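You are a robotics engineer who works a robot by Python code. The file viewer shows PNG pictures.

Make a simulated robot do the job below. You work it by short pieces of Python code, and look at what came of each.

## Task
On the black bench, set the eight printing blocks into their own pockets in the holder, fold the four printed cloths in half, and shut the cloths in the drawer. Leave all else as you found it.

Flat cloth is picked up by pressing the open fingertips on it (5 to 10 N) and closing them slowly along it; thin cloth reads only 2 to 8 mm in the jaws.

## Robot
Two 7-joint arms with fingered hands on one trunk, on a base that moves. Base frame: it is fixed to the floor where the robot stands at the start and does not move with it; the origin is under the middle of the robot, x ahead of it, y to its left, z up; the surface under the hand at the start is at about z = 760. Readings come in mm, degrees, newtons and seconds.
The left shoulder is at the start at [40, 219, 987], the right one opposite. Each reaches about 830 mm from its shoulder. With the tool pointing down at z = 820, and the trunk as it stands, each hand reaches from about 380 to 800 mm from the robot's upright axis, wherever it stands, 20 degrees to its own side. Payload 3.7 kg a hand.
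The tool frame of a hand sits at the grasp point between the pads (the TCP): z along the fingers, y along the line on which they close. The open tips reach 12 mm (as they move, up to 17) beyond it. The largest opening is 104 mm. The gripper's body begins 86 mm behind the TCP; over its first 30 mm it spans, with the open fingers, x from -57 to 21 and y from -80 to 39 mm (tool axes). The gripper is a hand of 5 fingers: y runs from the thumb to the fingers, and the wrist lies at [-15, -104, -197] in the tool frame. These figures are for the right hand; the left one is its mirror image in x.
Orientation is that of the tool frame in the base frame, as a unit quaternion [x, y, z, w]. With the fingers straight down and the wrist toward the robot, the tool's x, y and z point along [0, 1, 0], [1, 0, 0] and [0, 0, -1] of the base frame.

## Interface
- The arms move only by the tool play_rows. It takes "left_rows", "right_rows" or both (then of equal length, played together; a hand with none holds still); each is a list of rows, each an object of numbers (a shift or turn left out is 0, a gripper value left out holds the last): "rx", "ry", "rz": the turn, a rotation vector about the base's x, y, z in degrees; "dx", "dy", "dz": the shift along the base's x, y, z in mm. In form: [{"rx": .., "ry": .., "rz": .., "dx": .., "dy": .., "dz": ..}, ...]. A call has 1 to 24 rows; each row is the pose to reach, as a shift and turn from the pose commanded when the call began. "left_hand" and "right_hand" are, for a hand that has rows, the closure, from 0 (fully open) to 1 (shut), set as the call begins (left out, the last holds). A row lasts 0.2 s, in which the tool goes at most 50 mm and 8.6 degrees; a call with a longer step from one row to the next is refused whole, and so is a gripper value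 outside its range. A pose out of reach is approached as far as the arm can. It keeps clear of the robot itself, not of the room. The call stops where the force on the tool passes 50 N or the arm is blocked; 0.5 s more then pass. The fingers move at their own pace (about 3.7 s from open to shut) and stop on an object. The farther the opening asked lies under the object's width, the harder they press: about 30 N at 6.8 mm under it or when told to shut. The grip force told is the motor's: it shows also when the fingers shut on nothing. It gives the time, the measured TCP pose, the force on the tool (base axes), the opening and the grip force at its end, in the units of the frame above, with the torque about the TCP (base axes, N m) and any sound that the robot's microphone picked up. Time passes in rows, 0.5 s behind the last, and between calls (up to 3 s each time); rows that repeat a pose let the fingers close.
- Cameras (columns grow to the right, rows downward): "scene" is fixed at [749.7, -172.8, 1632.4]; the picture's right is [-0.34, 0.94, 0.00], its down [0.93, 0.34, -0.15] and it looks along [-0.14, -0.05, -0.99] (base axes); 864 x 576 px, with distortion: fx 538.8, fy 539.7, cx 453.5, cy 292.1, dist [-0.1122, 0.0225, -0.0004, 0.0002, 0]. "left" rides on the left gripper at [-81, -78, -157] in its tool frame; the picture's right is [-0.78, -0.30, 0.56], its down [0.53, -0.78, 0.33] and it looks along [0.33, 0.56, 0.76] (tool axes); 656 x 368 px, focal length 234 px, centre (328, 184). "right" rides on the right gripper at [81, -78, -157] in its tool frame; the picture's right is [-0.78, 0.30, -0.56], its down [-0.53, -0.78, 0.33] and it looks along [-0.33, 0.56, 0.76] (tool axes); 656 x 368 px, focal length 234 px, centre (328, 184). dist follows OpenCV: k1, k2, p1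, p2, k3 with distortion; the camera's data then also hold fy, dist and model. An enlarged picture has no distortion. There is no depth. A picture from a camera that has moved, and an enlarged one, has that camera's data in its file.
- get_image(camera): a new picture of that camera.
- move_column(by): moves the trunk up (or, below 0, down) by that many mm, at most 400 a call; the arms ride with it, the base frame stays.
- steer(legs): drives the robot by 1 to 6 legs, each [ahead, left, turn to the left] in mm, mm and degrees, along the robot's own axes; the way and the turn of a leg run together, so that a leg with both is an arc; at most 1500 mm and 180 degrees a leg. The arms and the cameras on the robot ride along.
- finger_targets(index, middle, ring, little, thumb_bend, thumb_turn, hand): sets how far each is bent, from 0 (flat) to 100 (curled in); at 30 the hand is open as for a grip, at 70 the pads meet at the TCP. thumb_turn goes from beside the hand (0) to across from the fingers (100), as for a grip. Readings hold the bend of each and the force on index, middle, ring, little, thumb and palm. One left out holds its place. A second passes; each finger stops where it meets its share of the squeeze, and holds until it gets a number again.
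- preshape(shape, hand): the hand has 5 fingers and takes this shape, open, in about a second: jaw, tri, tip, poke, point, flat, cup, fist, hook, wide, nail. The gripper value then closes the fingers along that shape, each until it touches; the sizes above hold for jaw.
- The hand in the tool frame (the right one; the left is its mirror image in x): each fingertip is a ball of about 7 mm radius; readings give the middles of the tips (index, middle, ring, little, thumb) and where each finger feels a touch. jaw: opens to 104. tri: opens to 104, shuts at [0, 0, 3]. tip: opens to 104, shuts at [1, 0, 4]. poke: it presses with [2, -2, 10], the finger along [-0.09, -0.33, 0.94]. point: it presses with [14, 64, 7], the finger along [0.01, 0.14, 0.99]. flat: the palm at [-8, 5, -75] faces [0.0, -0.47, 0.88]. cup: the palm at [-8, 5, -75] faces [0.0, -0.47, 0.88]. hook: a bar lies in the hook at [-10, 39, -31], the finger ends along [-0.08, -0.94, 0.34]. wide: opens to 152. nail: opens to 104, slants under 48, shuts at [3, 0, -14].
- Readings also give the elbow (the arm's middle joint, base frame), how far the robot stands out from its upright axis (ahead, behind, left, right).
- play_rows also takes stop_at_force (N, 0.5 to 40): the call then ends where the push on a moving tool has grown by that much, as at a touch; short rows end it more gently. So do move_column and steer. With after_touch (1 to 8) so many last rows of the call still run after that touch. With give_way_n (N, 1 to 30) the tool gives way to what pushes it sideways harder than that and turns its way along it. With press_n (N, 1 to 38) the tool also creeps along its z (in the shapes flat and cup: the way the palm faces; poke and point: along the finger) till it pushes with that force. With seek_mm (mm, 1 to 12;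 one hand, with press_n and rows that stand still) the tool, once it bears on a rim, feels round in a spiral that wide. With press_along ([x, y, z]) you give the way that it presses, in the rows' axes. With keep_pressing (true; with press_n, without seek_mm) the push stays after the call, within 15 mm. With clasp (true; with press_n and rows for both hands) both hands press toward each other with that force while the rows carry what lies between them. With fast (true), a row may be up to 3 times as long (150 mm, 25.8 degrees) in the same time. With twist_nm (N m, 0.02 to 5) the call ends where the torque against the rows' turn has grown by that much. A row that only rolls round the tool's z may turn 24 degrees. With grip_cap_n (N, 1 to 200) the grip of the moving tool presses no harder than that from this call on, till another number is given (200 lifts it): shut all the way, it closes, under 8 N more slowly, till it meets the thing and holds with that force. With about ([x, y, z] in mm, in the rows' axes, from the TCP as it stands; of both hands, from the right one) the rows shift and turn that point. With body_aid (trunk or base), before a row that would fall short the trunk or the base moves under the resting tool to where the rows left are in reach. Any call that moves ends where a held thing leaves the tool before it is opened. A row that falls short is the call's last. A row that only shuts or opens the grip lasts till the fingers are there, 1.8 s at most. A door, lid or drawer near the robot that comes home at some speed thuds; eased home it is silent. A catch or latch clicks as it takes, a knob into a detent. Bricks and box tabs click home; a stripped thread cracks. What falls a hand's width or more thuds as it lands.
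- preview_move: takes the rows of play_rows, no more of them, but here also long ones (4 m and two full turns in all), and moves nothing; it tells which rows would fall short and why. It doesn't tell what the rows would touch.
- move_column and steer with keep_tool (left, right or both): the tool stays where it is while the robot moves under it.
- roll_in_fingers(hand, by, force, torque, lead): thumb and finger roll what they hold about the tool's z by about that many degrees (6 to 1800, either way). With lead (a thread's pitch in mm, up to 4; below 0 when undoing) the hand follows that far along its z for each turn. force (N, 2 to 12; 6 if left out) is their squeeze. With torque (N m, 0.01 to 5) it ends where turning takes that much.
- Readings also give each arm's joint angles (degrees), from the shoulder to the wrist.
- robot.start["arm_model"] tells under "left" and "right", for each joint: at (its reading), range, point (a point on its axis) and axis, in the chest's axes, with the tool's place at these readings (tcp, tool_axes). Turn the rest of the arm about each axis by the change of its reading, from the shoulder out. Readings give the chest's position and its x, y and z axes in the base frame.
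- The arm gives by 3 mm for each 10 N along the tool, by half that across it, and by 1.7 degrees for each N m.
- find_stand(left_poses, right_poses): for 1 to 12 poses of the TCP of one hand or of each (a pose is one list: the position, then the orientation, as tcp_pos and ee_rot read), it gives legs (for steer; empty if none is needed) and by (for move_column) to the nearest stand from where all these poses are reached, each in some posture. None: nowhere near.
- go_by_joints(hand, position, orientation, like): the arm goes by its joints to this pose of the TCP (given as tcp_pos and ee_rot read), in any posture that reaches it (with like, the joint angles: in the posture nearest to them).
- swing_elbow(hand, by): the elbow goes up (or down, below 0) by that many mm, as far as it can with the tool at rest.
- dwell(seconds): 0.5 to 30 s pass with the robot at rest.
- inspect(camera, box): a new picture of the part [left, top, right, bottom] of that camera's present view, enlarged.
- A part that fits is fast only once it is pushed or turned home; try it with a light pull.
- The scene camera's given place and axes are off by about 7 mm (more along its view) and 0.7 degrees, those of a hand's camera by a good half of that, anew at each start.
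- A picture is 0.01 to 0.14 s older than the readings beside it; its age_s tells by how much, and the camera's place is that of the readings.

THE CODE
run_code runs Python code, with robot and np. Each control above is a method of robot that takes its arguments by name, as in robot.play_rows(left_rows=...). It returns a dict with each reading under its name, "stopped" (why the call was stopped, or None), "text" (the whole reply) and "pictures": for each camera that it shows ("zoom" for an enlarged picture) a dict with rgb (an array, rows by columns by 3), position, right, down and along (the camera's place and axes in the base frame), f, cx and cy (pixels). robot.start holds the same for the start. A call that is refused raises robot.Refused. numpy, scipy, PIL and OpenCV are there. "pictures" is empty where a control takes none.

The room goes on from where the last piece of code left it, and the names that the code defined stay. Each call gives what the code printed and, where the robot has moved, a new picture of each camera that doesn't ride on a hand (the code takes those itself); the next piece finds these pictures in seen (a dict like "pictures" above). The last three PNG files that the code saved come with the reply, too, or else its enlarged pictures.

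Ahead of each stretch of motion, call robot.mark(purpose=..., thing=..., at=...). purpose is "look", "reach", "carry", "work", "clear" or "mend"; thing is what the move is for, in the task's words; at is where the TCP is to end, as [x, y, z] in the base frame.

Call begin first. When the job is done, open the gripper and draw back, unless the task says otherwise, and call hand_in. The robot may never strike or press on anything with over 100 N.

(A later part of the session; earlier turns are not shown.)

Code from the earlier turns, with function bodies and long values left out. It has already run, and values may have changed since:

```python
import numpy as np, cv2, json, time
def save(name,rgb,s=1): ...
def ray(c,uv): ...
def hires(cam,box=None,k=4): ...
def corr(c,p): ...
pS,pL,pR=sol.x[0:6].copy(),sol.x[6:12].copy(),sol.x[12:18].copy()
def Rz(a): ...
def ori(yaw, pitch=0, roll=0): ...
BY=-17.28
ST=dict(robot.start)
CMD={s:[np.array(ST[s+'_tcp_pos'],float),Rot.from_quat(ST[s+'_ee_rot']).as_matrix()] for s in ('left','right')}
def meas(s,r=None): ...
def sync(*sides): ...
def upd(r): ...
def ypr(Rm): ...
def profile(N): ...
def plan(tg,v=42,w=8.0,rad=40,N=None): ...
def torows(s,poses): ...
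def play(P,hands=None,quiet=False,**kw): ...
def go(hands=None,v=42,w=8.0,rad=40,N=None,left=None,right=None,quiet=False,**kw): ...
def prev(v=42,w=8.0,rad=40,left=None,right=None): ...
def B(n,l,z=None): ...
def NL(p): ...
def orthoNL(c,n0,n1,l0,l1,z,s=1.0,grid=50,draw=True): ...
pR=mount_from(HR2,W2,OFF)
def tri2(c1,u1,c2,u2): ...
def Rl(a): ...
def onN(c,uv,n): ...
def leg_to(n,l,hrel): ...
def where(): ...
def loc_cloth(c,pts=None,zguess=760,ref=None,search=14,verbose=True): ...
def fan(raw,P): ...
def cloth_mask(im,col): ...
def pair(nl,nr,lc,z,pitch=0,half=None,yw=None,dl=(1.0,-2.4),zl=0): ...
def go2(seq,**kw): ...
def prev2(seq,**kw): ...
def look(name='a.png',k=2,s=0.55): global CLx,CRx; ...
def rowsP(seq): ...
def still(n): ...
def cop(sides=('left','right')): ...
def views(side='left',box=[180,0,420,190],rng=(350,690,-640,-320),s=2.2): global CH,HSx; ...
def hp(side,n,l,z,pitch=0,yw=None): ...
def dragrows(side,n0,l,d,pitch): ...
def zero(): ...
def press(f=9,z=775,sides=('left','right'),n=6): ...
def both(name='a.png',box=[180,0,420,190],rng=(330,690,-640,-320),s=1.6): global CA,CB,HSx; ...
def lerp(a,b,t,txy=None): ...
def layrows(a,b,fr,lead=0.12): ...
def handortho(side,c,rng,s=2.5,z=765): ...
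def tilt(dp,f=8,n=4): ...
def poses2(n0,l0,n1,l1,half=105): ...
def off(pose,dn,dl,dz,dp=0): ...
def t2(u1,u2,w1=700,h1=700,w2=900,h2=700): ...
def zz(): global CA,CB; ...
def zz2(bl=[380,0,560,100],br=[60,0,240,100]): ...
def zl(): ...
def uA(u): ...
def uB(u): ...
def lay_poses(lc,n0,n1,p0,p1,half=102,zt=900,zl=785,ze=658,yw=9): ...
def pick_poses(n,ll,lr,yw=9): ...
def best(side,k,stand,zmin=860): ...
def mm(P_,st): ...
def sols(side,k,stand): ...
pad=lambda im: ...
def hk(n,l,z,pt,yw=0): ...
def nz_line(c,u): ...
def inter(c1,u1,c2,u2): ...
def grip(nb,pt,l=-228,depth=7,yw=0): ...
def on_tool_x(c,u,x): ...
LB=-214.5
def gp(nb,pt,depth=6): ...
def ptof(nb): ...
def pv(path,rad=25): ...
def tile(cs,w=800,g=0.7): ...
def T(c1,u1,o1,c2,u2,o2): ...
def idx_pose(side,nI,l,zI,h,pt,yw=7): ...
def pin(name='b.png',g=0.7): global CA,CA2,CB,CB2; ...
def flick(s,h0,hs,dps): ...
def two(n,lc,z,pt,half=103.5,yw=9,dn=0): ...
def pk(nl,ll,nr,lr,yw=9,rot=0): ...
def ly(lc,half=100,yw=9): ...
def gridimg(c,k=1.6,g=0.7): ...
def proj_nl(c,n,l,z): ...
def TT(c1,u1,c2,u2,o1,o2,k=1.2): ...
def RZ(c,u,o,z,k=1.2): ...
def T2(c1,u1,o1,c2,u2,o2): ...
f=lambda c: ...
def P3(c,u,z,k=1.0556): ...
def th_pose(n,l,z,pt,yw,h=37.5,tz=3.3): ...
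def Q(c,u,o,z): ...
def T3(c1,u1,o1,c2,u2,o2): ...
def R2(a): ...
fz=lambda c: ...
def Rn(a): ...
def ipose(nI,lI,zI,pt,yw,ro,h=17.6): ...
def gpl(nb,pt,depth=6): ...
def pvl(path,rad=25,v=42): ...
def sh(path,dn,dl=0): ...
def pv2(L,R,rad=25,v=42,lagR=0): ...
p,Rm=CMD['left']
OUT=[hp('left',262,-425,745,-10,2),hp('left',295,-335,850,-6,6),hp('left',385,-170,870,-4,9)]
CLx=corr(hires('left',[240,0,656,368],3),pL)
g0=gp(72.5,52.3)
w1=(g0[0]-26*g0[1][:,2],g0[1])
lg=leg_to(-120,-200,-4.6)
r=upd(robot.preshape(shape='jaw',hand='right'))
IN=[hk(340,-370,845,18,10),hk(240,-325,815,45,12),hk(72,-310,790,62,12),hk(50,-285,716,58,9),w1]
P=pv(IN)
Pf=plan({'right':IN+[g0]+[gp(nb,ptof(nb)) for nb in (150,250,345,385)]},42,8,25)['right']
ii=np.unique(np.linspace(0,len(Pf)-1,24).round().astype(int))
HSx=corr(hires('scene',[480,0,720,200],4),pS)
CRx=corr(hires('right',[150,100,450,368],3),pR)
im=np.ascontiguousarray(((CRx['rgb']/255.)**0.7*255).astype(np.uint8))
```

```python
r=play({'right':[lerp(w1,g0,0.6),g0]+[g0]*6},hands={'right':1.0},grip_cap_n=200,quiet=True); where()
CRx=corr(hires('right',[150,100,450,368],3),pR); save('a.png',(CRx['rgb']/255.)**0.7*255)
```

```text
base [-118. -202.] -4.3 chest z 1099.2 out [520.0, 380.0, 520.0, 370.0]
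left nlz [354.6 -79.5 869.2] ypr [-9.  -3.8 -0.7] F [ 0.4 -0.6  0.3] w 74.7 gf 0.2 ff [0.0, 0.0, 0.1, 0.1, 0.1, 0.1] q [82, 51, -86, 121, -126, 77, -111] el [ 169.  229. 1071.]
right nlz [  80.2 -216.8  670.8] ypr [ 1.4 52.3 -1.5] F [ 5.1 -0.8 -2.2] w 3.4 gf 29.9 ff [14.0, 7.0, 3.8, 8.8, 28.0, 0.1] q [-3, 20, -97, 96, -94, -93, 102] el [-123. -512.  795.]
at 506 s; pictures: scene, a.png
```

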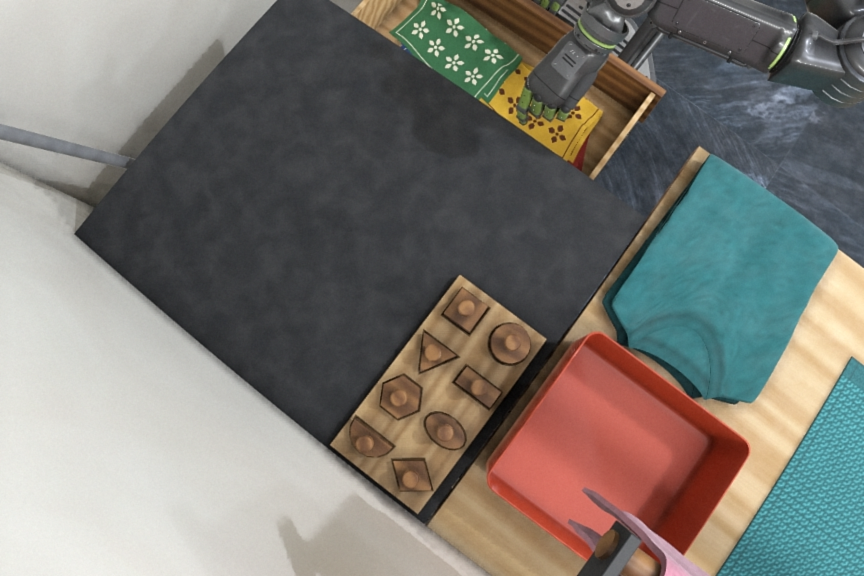

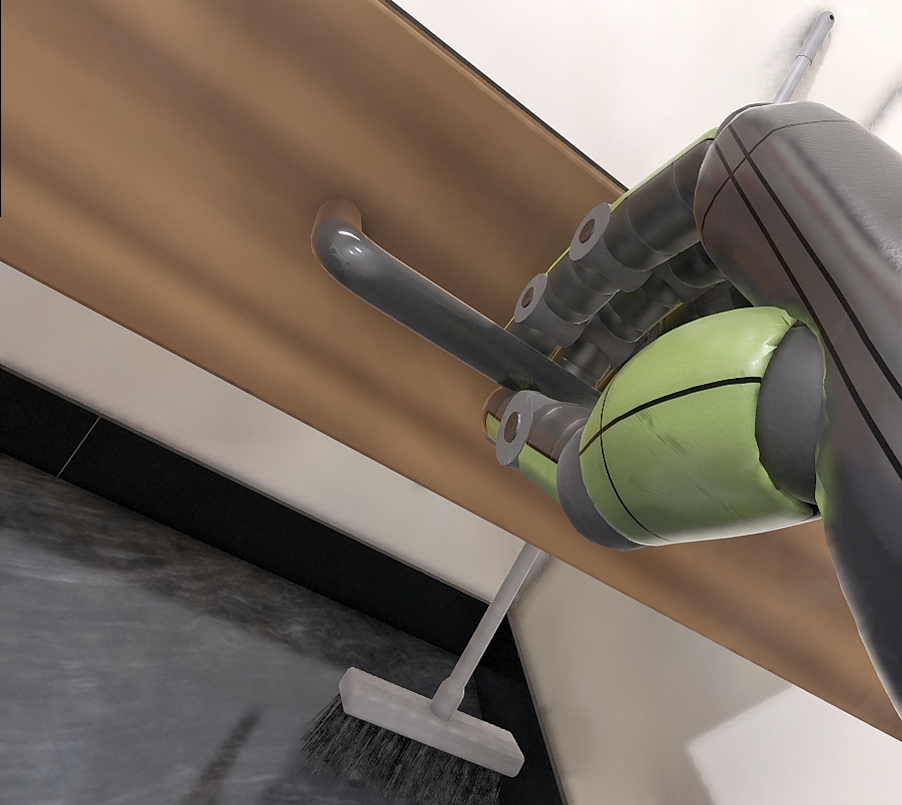

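```python
robot.mark(purpose='work',thing='drawer',at=gp(373,78)[0].round().tolist())
nbs=72.5+(300-72.5)*profile(12)
rows=[gp(nb,ptof(nb)) for nb in nbs]
t=robot.preview_move(right_rows=torows('right',rows))['text']; print(t[:80])
if 'every row is in reach' in t:
    r=play({'right':rows},hands={'right':1.0},quiet=True); where(); print([k for k in r if 'sound' in k.lower()],r.get('sound'))
    CRx=corr(hires('right',[150,60,480,368],3),pR); save('a.png',(CRx['rgb']/255.)**0.7*255)
    print(ST['right_fingertips'])
```

```text
every row is in reach
right fingertips at the last pose, as now bent (base frame
!! off by [-7.6  2.3 -4.6]
base [-119. -202.] -4.3 chest z 1099.9 out [520.0, 380.0, 520.0, 320.0]
left nlz [353.6 -79.7 869.6] ypr [-9.  -3.8 -0.7] F [ 0.4 -0.5  0.3] w 74.7 gf 0.0 ff [0.1, 0.1, 0.0, 0.1, 0.1, 0.1] q [82, 51, -86, 121, -126, 77, -111] el [ 169.  229. 1071.]
right nlz [ 297.8 -214.5  670.1] ypr [ 1.  70.2 -0.9] F [-15.4  -1.3  -4. ] w 0.4 gf 29.6 ff [0.0, 0.2, 0.0, 0.0, 2.8, 0.1] q [18, 9, -88, 68, -93, -84, 123] el [  -2. -464.  799.]
[] None
[[5.2, -1.4, 0.5], [-10.9, 0.5, -0.1], [-26.2, 0.5, -1.7], [-41.5, 1.7, -13.1], [-3.1, -4.9, 0.9]]
at 508 s; pictures: scene, a.png
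```

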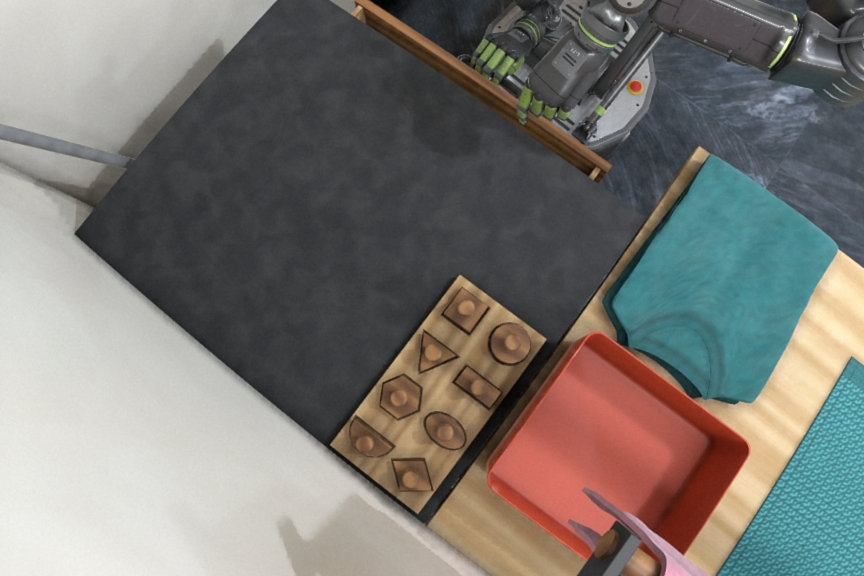

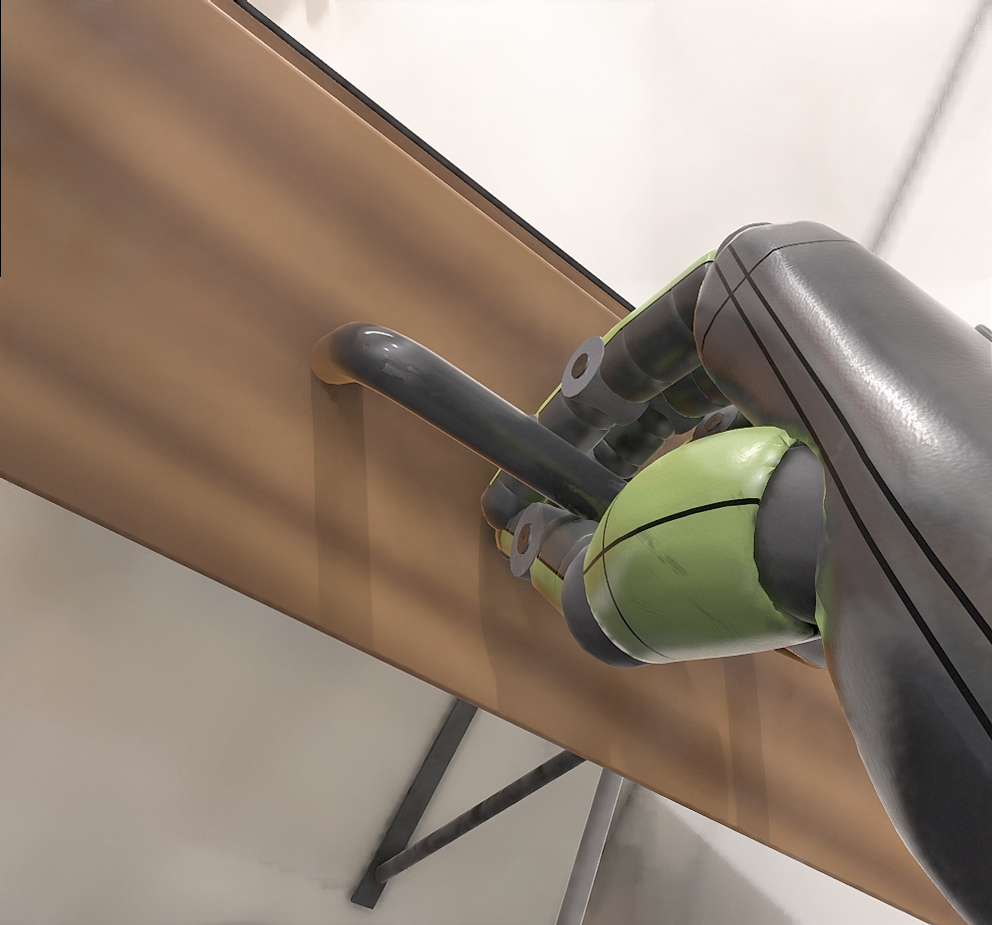

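```python
p,Rm=meas('right')
def tool_at_x(u,x):
    d=Rm.T@ray(CRx,[u])[0]; o=Rm.T@(np.asarray(CRx['position'])-p); return (o+d*(x-o[0])/d[0]).round(1)
print('PIP disc',tool_at_x((582,367),15),'back',tool_at_x((640,311),10),tool_at_x((715,250),10),tool_at_x((760,224),14))
print('bar',[ (np.r_[n_,onN(CRx,[(430,395),(500,440)],n_)[:,2]].round(1)) for n_ in (262,268,274)])
CMD['right']=list(gp(300,ptof(300))); print(np.r_[NL(CMD['right'][0]),CMD['right'][0][2]])
def fp(n,z,pt): return (B(n,LB,z),Rl(pt)@ori(BY))
ns=305.6+(396-305.6)*profile(7)
rows=[fp(n_,np.interp(n_,[305,370],[674.5,671]),np.interp(n_,[305,375],[70.8,80])) for n_ in ns]
print(robot.preview_move(right_rows=torows('right',rows+[fp(n_,671,80) for n_ in (405,415,425)]))['text'][:400])
```

```text
PIP disc [ 15.   22.7 -30.6] back [ 10.   39.1 -40. ] [ 10.   44.7 -62.6] [ 14.   37.  -79.4]
bar [array([262. , 675. , 674.8]), array([268. , 676. , 675.8]), array([274. , 677. , 676.8])]
[ 305.66770675 -214.5         674.73096465]
right hand would fall short: row 9, 10 (row 9: the arm would meet the robot's body; short by 12.0 mm and 0.0 degrees; the last pose is in reach with the trunk moved by -100.0 mm; with body_aid the robot looks for a place from which the rows are in reach)
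right fingertips at the last pose, as now bent (base frame): [[343.0, -327.0, 669.0], [338.0, -343.0, 671.0], [332.0, -357.0, 671.0], [317.0, -36
at 508 s; pictures: scene
```

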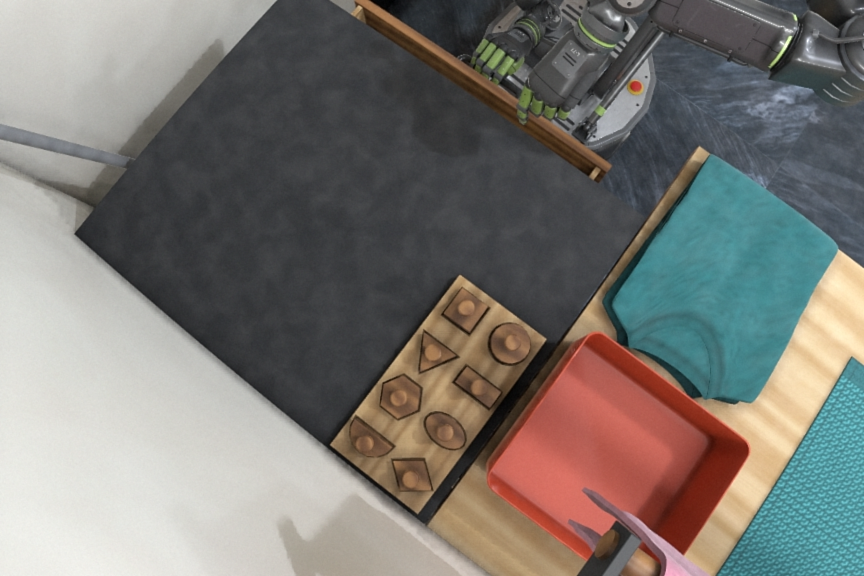

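```python
def fp(n,z,pt,yw=0): return (B(n,LB,z),Rz(yw)@Rl(pt)@ori(BY))
for pt,yw in ((76,0),(76,5),(78,5),(78,8),(80,8)):
    rows=[fp(n_,np.interp(n_,[305,370],[674.5,671]),np.interp(n_,[305,375],[70.8,pt]),np.interp(n_,[305,385],[0,yw])) for n_ in ns]
    print(pt,yw,robot.preview_move(right_rows=torows('right',rows+[fp(n_,671,pt,yw) for n_ in (405,415,425,435)]))['text'].split('\n')[0][:200])
```

```text
76 0 every row is in reach
76 5 every row is in reach
78 5 every row is in reach
78 8 every row is in reach
80 8 right hand would fall short: row 11 (row 11: the arm is stretched; short by 10.0 mm and 0.0 degrees; the last pose is in reach with the trunk moved by -100.0 mm; with body_aid the robot looks for a pl
at 508 s; pictures: scene
```

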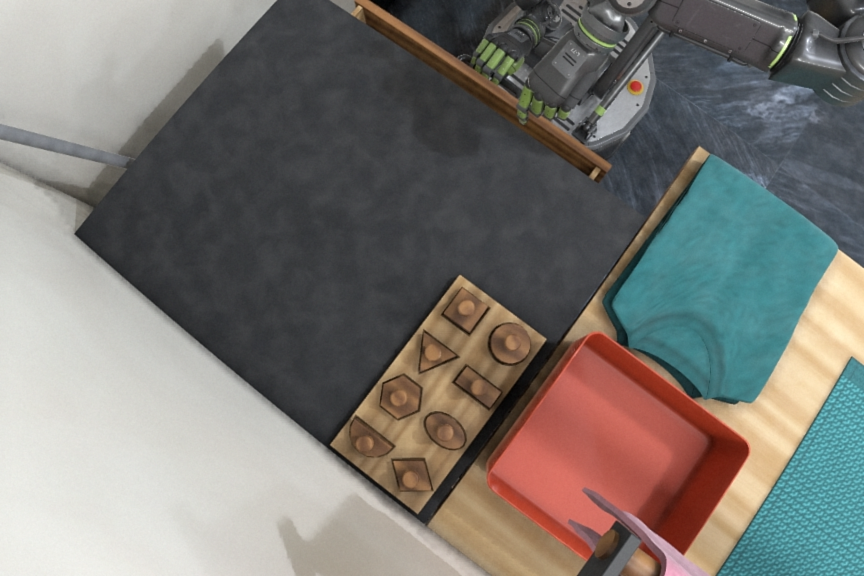

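```python
pt,yw=77,3
rows=[fp(n_,np.interp(n_,[305,370],[674.5,671]),np.interp(n_,[305,375],[70.8,pt]),np.interp(n_,[305,385],[0,yw])) for n_ in ns]
fin=[fp(n_,671,pt,yw) for n_ in (400,404,408,412,416,420,424,428)]
t=robot.preview_move(right_rows=torows('right',rows+fin))['text']; print(t[:60])
if 'every row is in reach' in t:
    r=play({'right':rows},hands={'right':1.0},quiet=True); where()
    if not r['stopped']:
        CMD['right']=list(rows[-1])
        r=play({'right':fin},hands={'right':1.0},stop_at_force=10,quiet=True); where(); print(r['text'][:600])
    p,Rm=meas('right'); print(ST['right_fingertips'])
    CRx=corr(hires('right',None,2),pR); save('a.png',(CRx['rgb']/255.)**0.6*255)
```

```text
every row is in reach
right fingertips at the last pose, as 
!! off by [-6.5  2.1 -1.8]
base [-119. -202.] -4.3 chest z 1099.9 out [520.0, 380.0, 520.0, 270.0]
left nlz [353.4 -79.6 869.7] ypr [-9.  -3.8 -0.7] F [ 0.2 -0.7  0.4] w 74.7 gf 0.0 ff [0.0, 0.1, 0.0, 0.1, 0.1, 0.0] q [82, 51, -86, 121, -126, 77, -111] el [ 169.  229. 1071.]
right nlz [ 389.1 -214.4  669.2] ypr [ 2.9 76.7  0.1] F [-16.   -1.8  -2.6] w 0.0 gf 30.4 ff [0.0, 0.0, 0.0, 0.0, 0.0, 0.0] q [27, -1, -87, 40, -96, -81, 142] el [  48. -409.  818.]
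base [-118. -202.] -4.3 chest z 1099.8 out [540.0, 380.0, 520.0, 280.0]
left nlz [354.7 -79.3 869.1] ypr [-9.  -3.8 -0.7] F [ 0.4 -0.5  0.3] w 74.7 gf 0.1 ff [0.1, 0.0, 0.0, 0.0, 0.0, 0.1] q [82, 51, -86, 121, -126, 77, -111] el [ 170.  229. 1071.]
right nlz [ 408.7 -214.5  668.7] ypr [ 3.7 76.7 -0.7] F [-4.3 -0.8 -3.6] w 0.0 gf 30.2 ff [0.0, 0.1, 0.1, 0.1, 0.1, 0.0] q [28, -4, -87, 34, -95, -80, 146] el [  57. -395.  824.]
STOPPED stopped in row 7 (right hand): the force on the tool changed by as much as was asked; the commanded pose now lies on the row's line, as far along as the tool got
clock: 512.1
left_tcp_pos: [315.1, -181.1, 869.1]
left_ee_rot: [0.849, 0.528, -0.023, -0.025]
left_wrist_force: [0.2, -0.6, 0.3]
left_wrist_torque: [0.1, 0.04, 0.02]
left_grip_width: 74.7
left_gripper_force: 0.1
left_shape: tip
left_bend: [42.0, 93.0, 95.0, 96.0, 42.0, 100.0]
left_finger forces: [0.1, 0.0, 0.0, 0.0, 0.0, 0.1]
left_fingertips: [[-0.2, 42.9, 4.1], [8.6, -4.1, -47.3], [25.1, -7.9, -55.1], [36.0, -8.1, -62.0], [0.0, -45.2, 2.8]]
left_joint angles: [81.7, 50.8, -85.6, 121.0, -125.9, 77.2, -110.9]
left_elbow: [229.9, 168.0, 1071.1]
right_tcp_pos: [326.5, -326.2, 668.7]
right_ee_rot:
[[6.2, 0.0, 1.4], [-12.2, 2.0, 2.0], [-26.2, 0.5, -1.7], [-42.0, 4.0, -12.6], [-2.4, -0.2, -1.1]]
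at 512 s; pictures: scene, a.png
```

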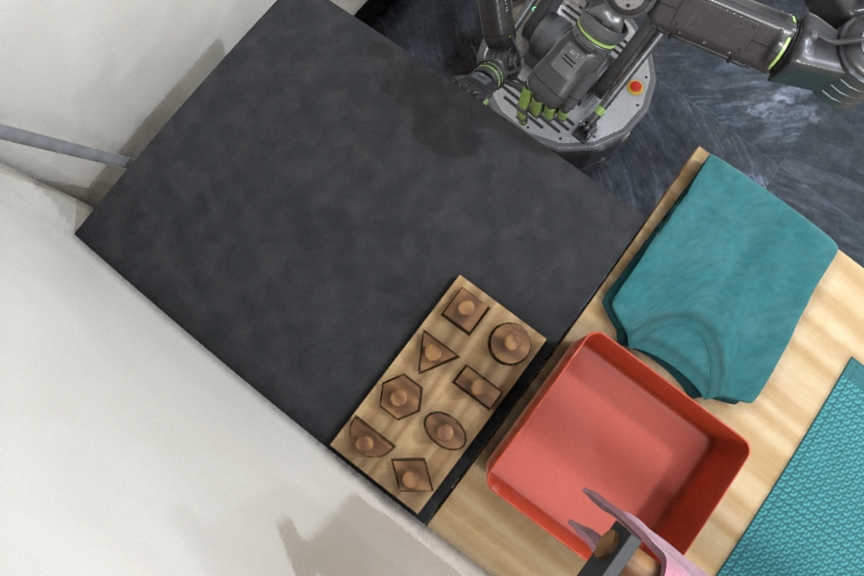

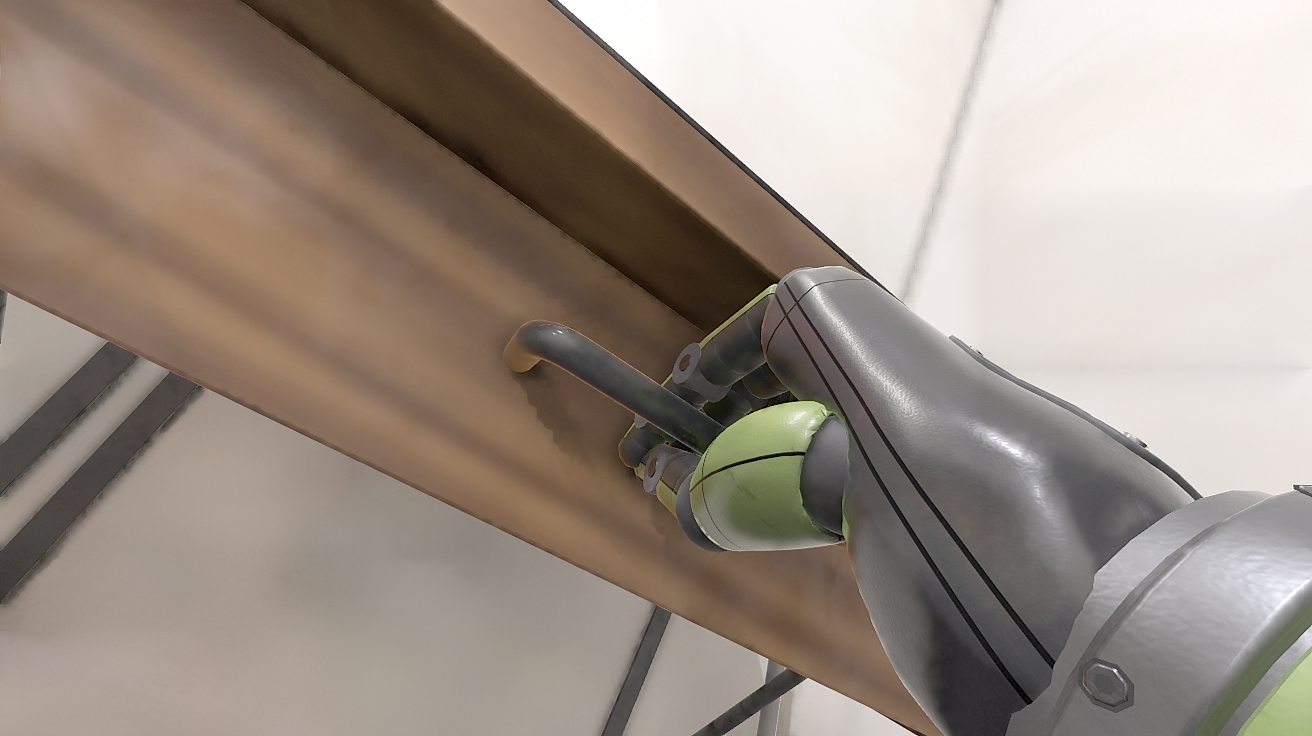

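```python
print([ (k,v) for k,v in r.items() if 'sound' in k.lower() or 'hear' in k.lower()])
Cshut=CRx
CMD['right']=list(fp(409.5,671,77,3))
robot.mark(purpose='clear',thing='drawer handle',at=B(260,-250,715).round().tolist())
r=play({'right':[fp(n_,z_,77,3) for n_,z_ in ((402,671),(395,672.5),(390,673.5),(387,674.5))]},hands={'right':0.76},quiet=True); where()
print(ST['right_fingertips'])
CRx=corr(hires('right',None,2),pR); save('a.png',(CRx['rgb']/255.)**0.6*255)
```

```text
[('heard', 'thud')]
base [-119. -202.] -4.3 chest z 1099.8 out [520.0, 380.0, 520.0, 270.0]
left nlz [354.7 -79.6 869. ] ypr [-9.  -3.9 -0.8] F [ 0.1 -0.5  0. ] w 74.7 gf 0.0 ff [0.0, 0.1, 0.1, 0.0, 0.0, 0.0] q [82, 51, -86, 121, -126, 77, -111] el [ 169.  229. 1071.]
right nlz [ 387.7 -214.7  674.7] ypr [ 2.9 76.7  0.1] F [ 0.4 -2.  -3.3] w 23.2 gf 0.2 ff [0.0, 0.6, 0.0, 0.1, 0.1, 0.0] q [27, 1, -87, 44, -96, -81, 140] el [  47. -419.  817.]
[[6.0, 19.6, 4.0], [-10.8, 19.6, 3.5], [-26.7, 20.2, 0.5], [-43.4, 22.2, -12.1], [0.1, -20.6, 2.9]]
at 514 s; pictures: scene, a.png
```

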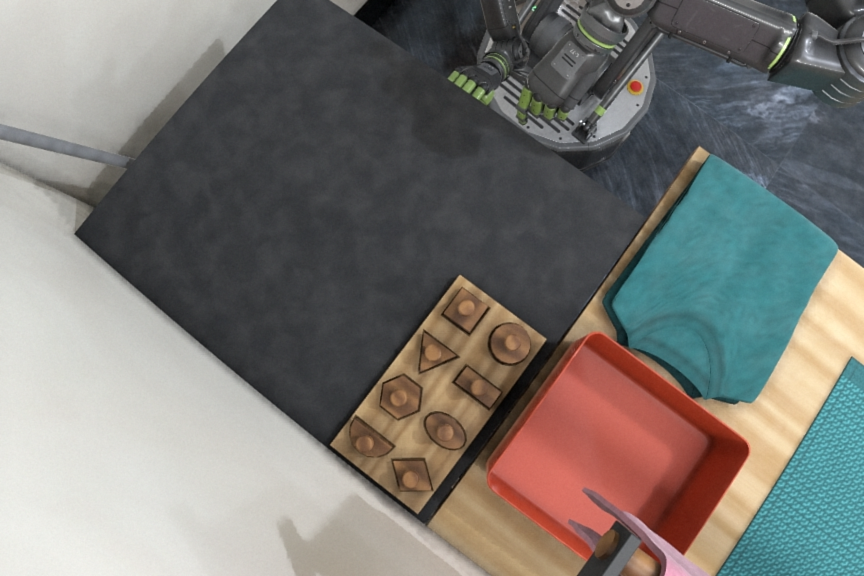

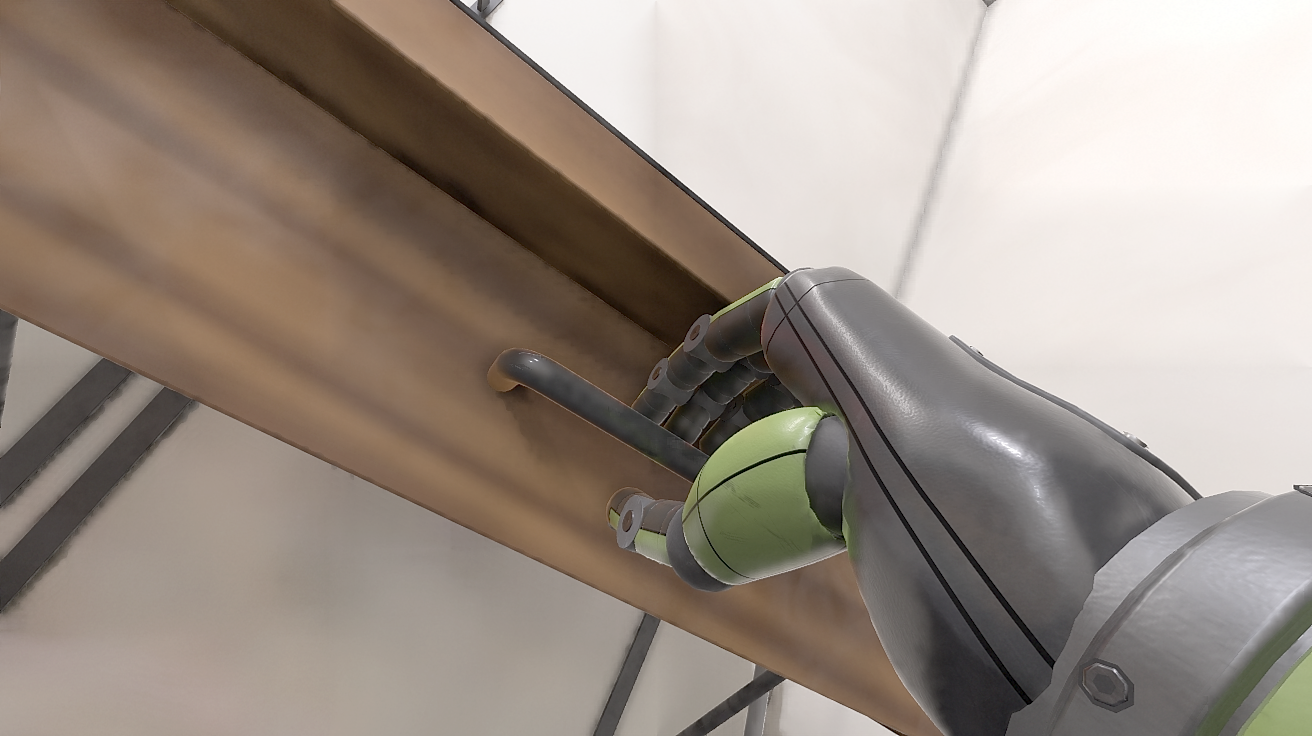

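```python
r=play({'right':[fp(n_,z_,77,3) for n_,z_ in ((377,675),(358,677),(335,680))]},hands={'right':0.76},quiet=True); print(r.get('heard'),ST['right_wrist_force'])
Lp=[hp('left',300,-60,900,-4,9)]; Rp=[(B(240,-290,705),Rz(6)@Rl(66)@ori(BY))]
r=prev(left=Lp,right=Rp,v=30)
if 'every row is in reach' in r['text']:
    r=go(left=Lp,right=Rp,v=24,hands={'left':0.0,'right':0.0},quiet=True); print(r.get('heard')); where()
CRx=corr(hires('right',None,2),pR); im=np.ascontiguousarray(((CRx['rgb']/255.)**0.6*255).astype(np.uint8))
for l_ in range(-288,-150,13):
    u=proj_nl(CRx,375,l_,676.7); cv2.circle(im,(int(u[0]),int(u[1])),2,(255,0,255),-1)
save('a.png',im)
```

```text
None [-0.4, -1.6, -2.9]
6 rows: every row is in reach
left fingertips at the last pose, as now bent (base frame): [[307.0, -166.0, 893.0], [272.0, -138.0, 947.0], [277.0, -123.0, 955.0], [282.0, -112.0, 962.0], [228.0, -127.0, 900.0]]
right fingertips at the last pose, as now bent (base frame): [[155.0, -346.0, 721.0], [152.0, -362.0, 721.0], [146.0, -377.0, 723.0], [133.0, -391.0, 730.0], [138.0, -348.0, 685.0]]
None
base [-119. -202.] -4.3 chest z 1099.6 out [470.0, 380.0, 540.0, 440.0]
left nlz [300.1 -60.2 900.3] ypr [-9.  -4.1 -0.5] F [ 0.2 -0.6  0.1] w 97.5 gf 0.1 ff [0.0, 0.0, 0.0, 0.0, 0.0, 0.0] q [85, 58, -83, 133, -121, 83, -108] el [ 143.  255. 1085.]
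right nlz [ 240.2 -291.   705.2] ypr [ 6.4 66.  -0.4] F [ 0.1 -1.6 -2.8] w 95.4 gf 0.1 ff [0.0, 0.1, 0.0, 0.0, 0.0, 0.0] q [14, 32, -89, 96, -93, -80, 118] el [ -39. -581.  830.]
at 518 s; pictures: scene, a.png
```

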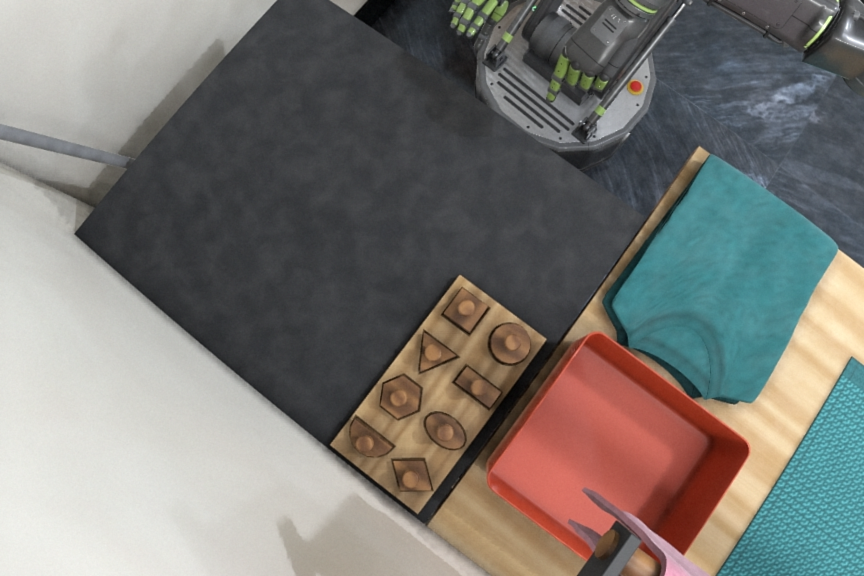

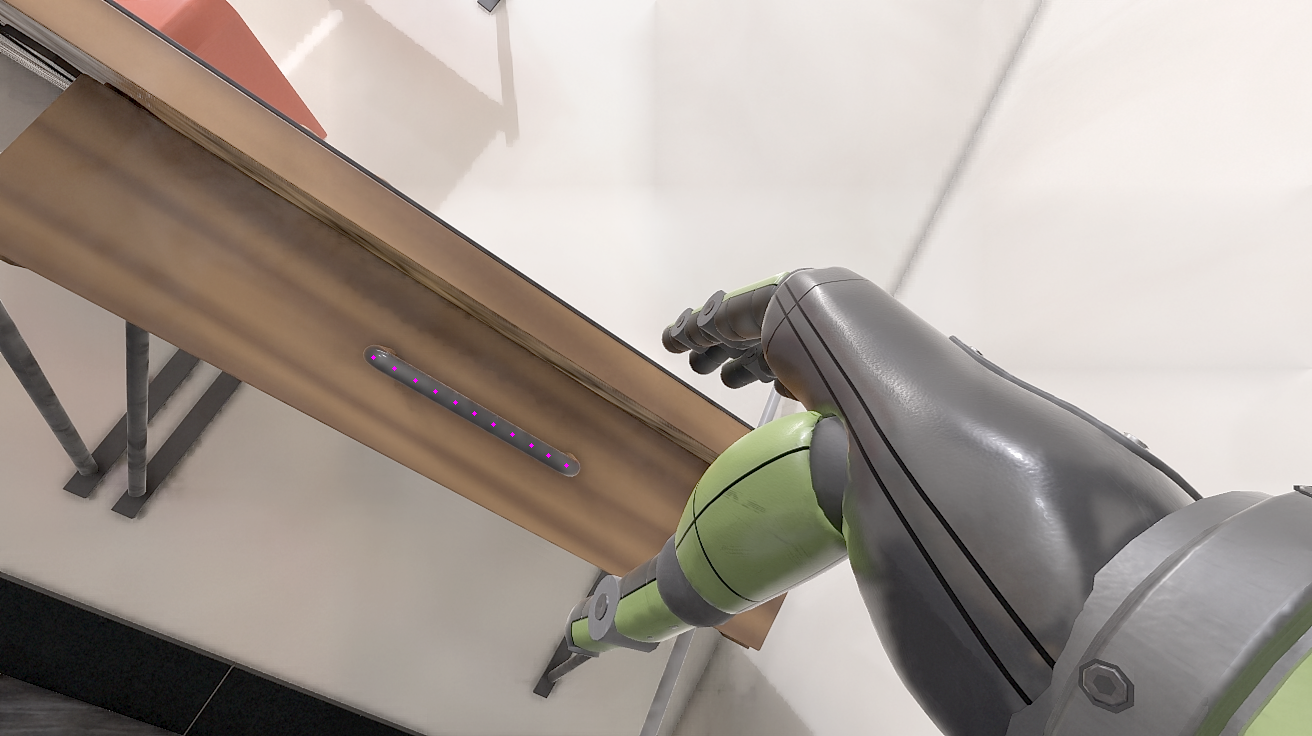

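```python
X,e=tri2(Cshut,np.array((546,338.)),CRx,np.array((376,356.))); print('bar bend',np.r_[NL(X),X[2]].round(1),round(e,1))
print('front bottom edge at n=413:',onN(Cshut,[(100,338),(500,528)],413).round(1),onN(CRx,[(100,308),(500,518)],413).round(1))
s0=robot.start['pictures']['scene']['rgb']; s1=robot.get_image(camera='scene')['pictures']['scene']['rgb']
save('a.png',np.hstack([s0,s1]),0.9)
Hh=corr(hires('scene',[320,265,560,525],4),pS); save('b.png',(Hh['rgb']/255.)**0.8*255,0.9)
look('c.png')
```

```text
bar bend [ 381.8 -156.7  677.9] 1.5
front bottom edge at n=413: [[ 413.   -60.6  623.9]
 [ 413.  -177.5  623.7]] [[ 413.   -18.6  624.2]
 [ 413.  -273.9  621.1]]
at 522 s; pictures: a.png, b.png, c.png
```

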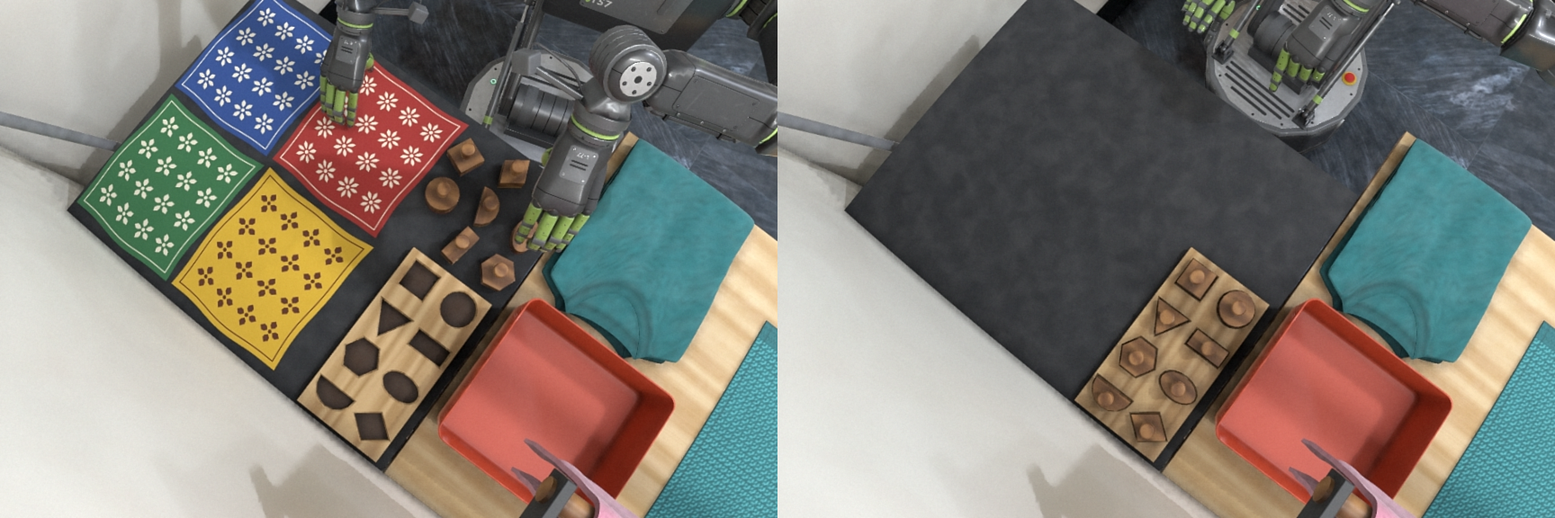

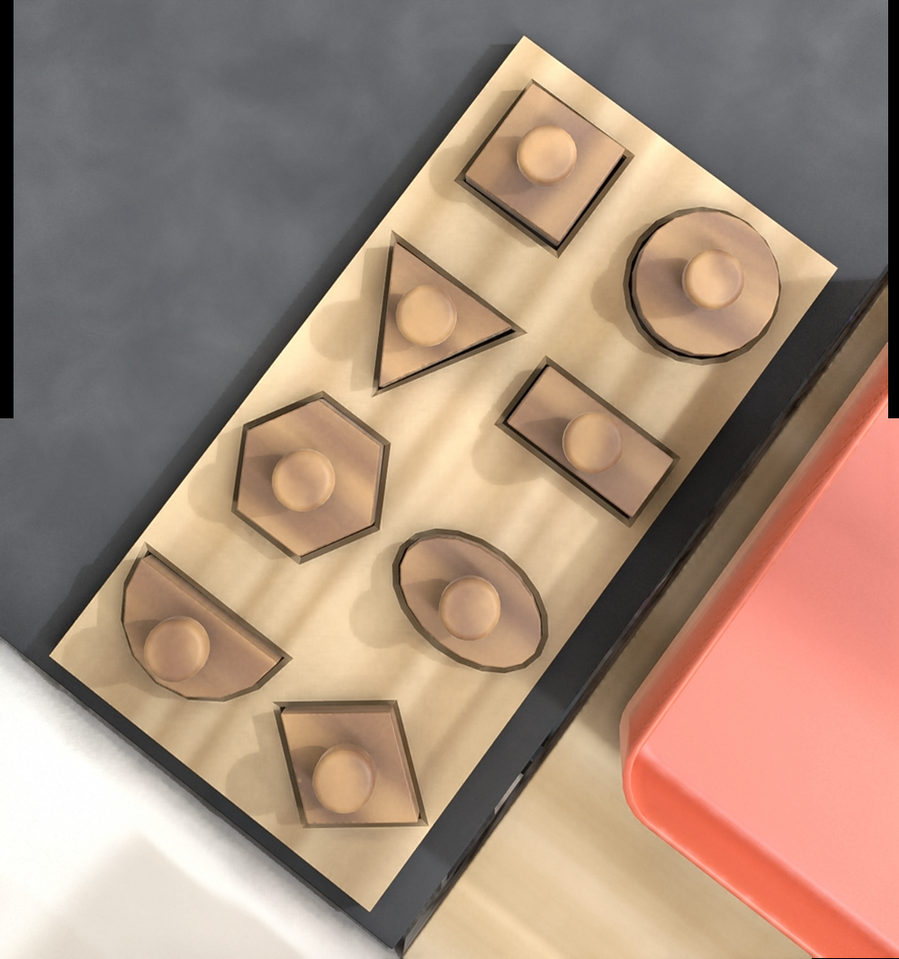

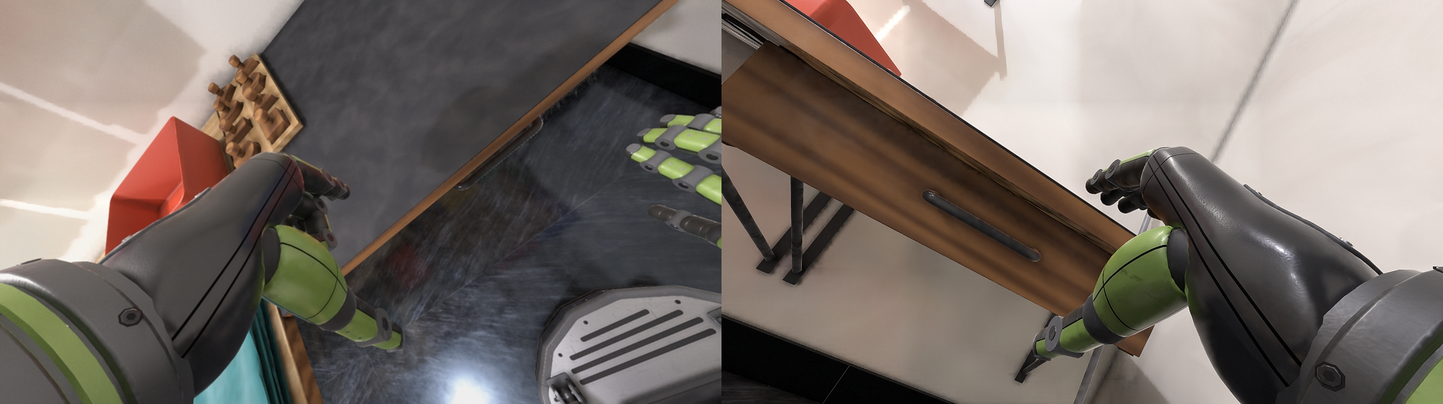

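```python
Fz=corr(hires('left',[310,60,600,330],3),pL); save('a.png',(Fz['rgb']/255.)**0.6*255,1.2)
Fr=corr(hires('right',[0,100,420,368],3),pR); save('b.png',(Fr['rgb']/255.)**0.6*255)
```

```text
at 526 s; pictures: a.png, b.png
```

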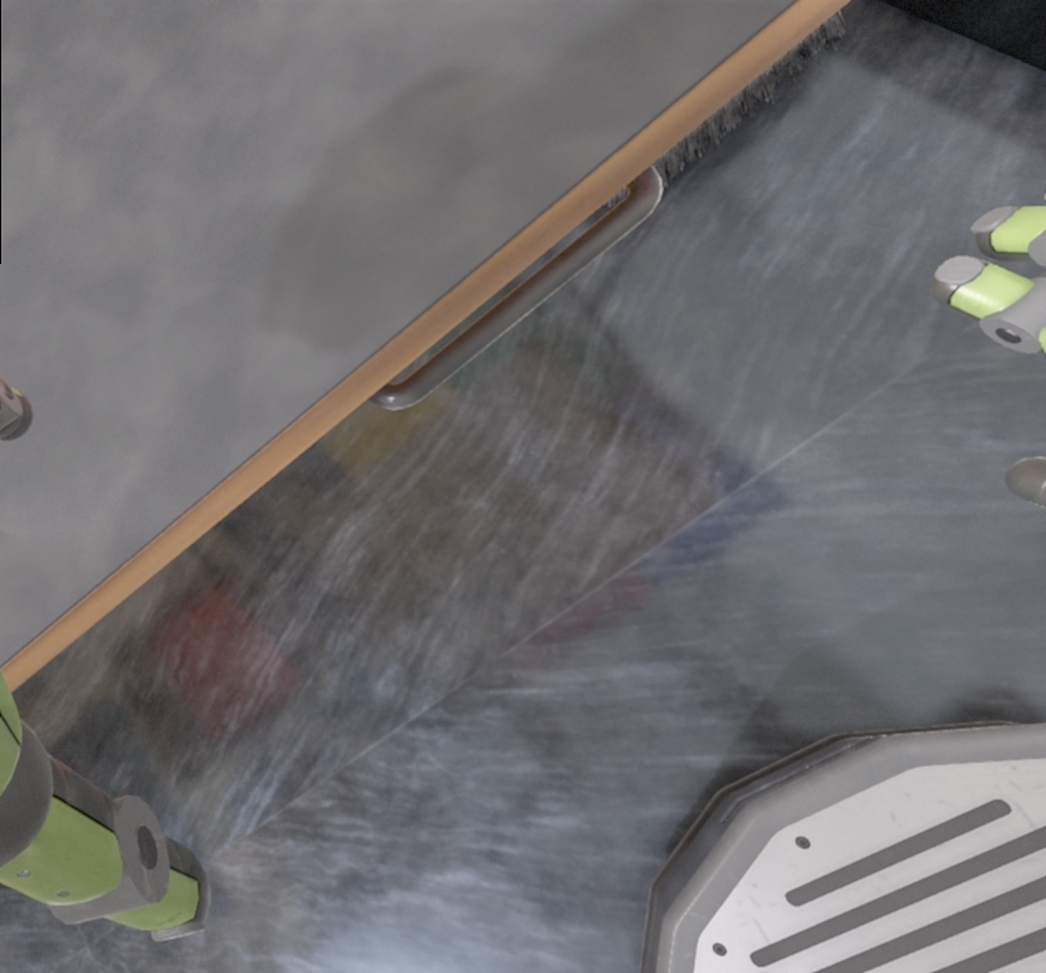

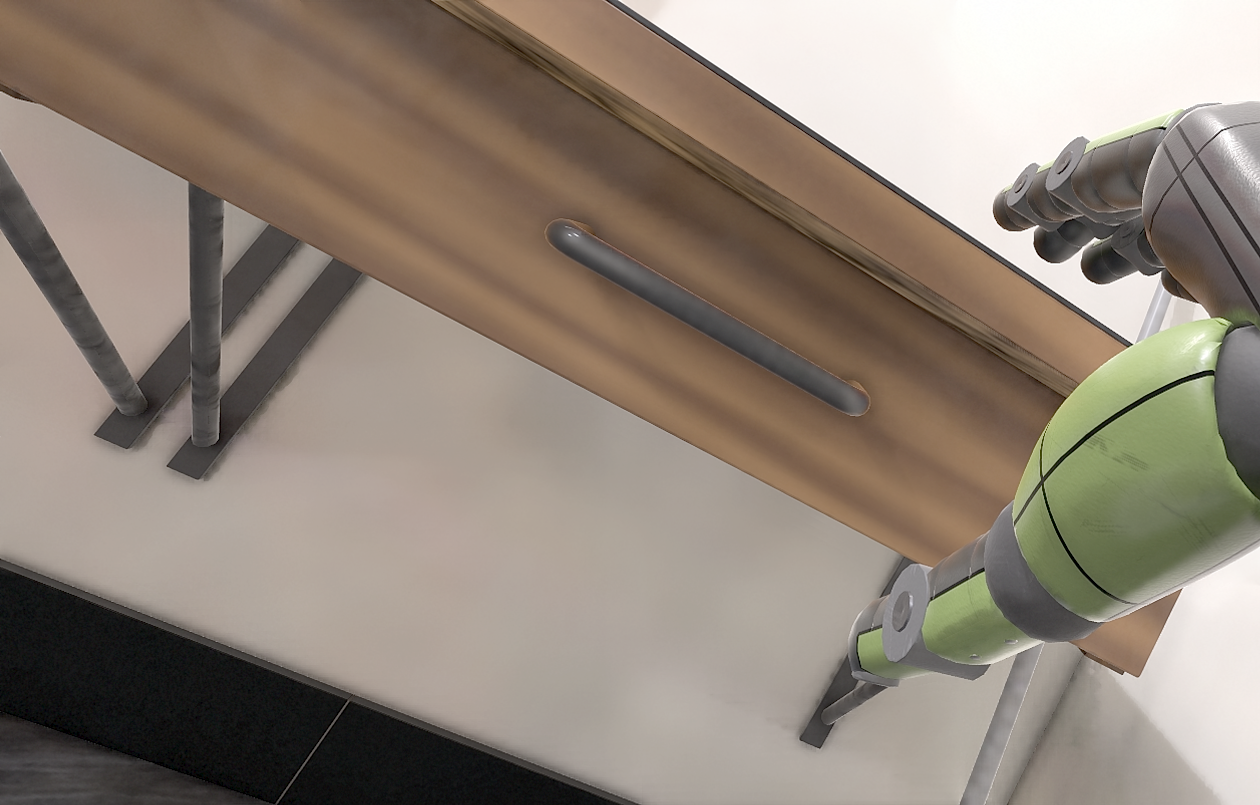

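Request:
hand_in()

```text
Handed in.
```

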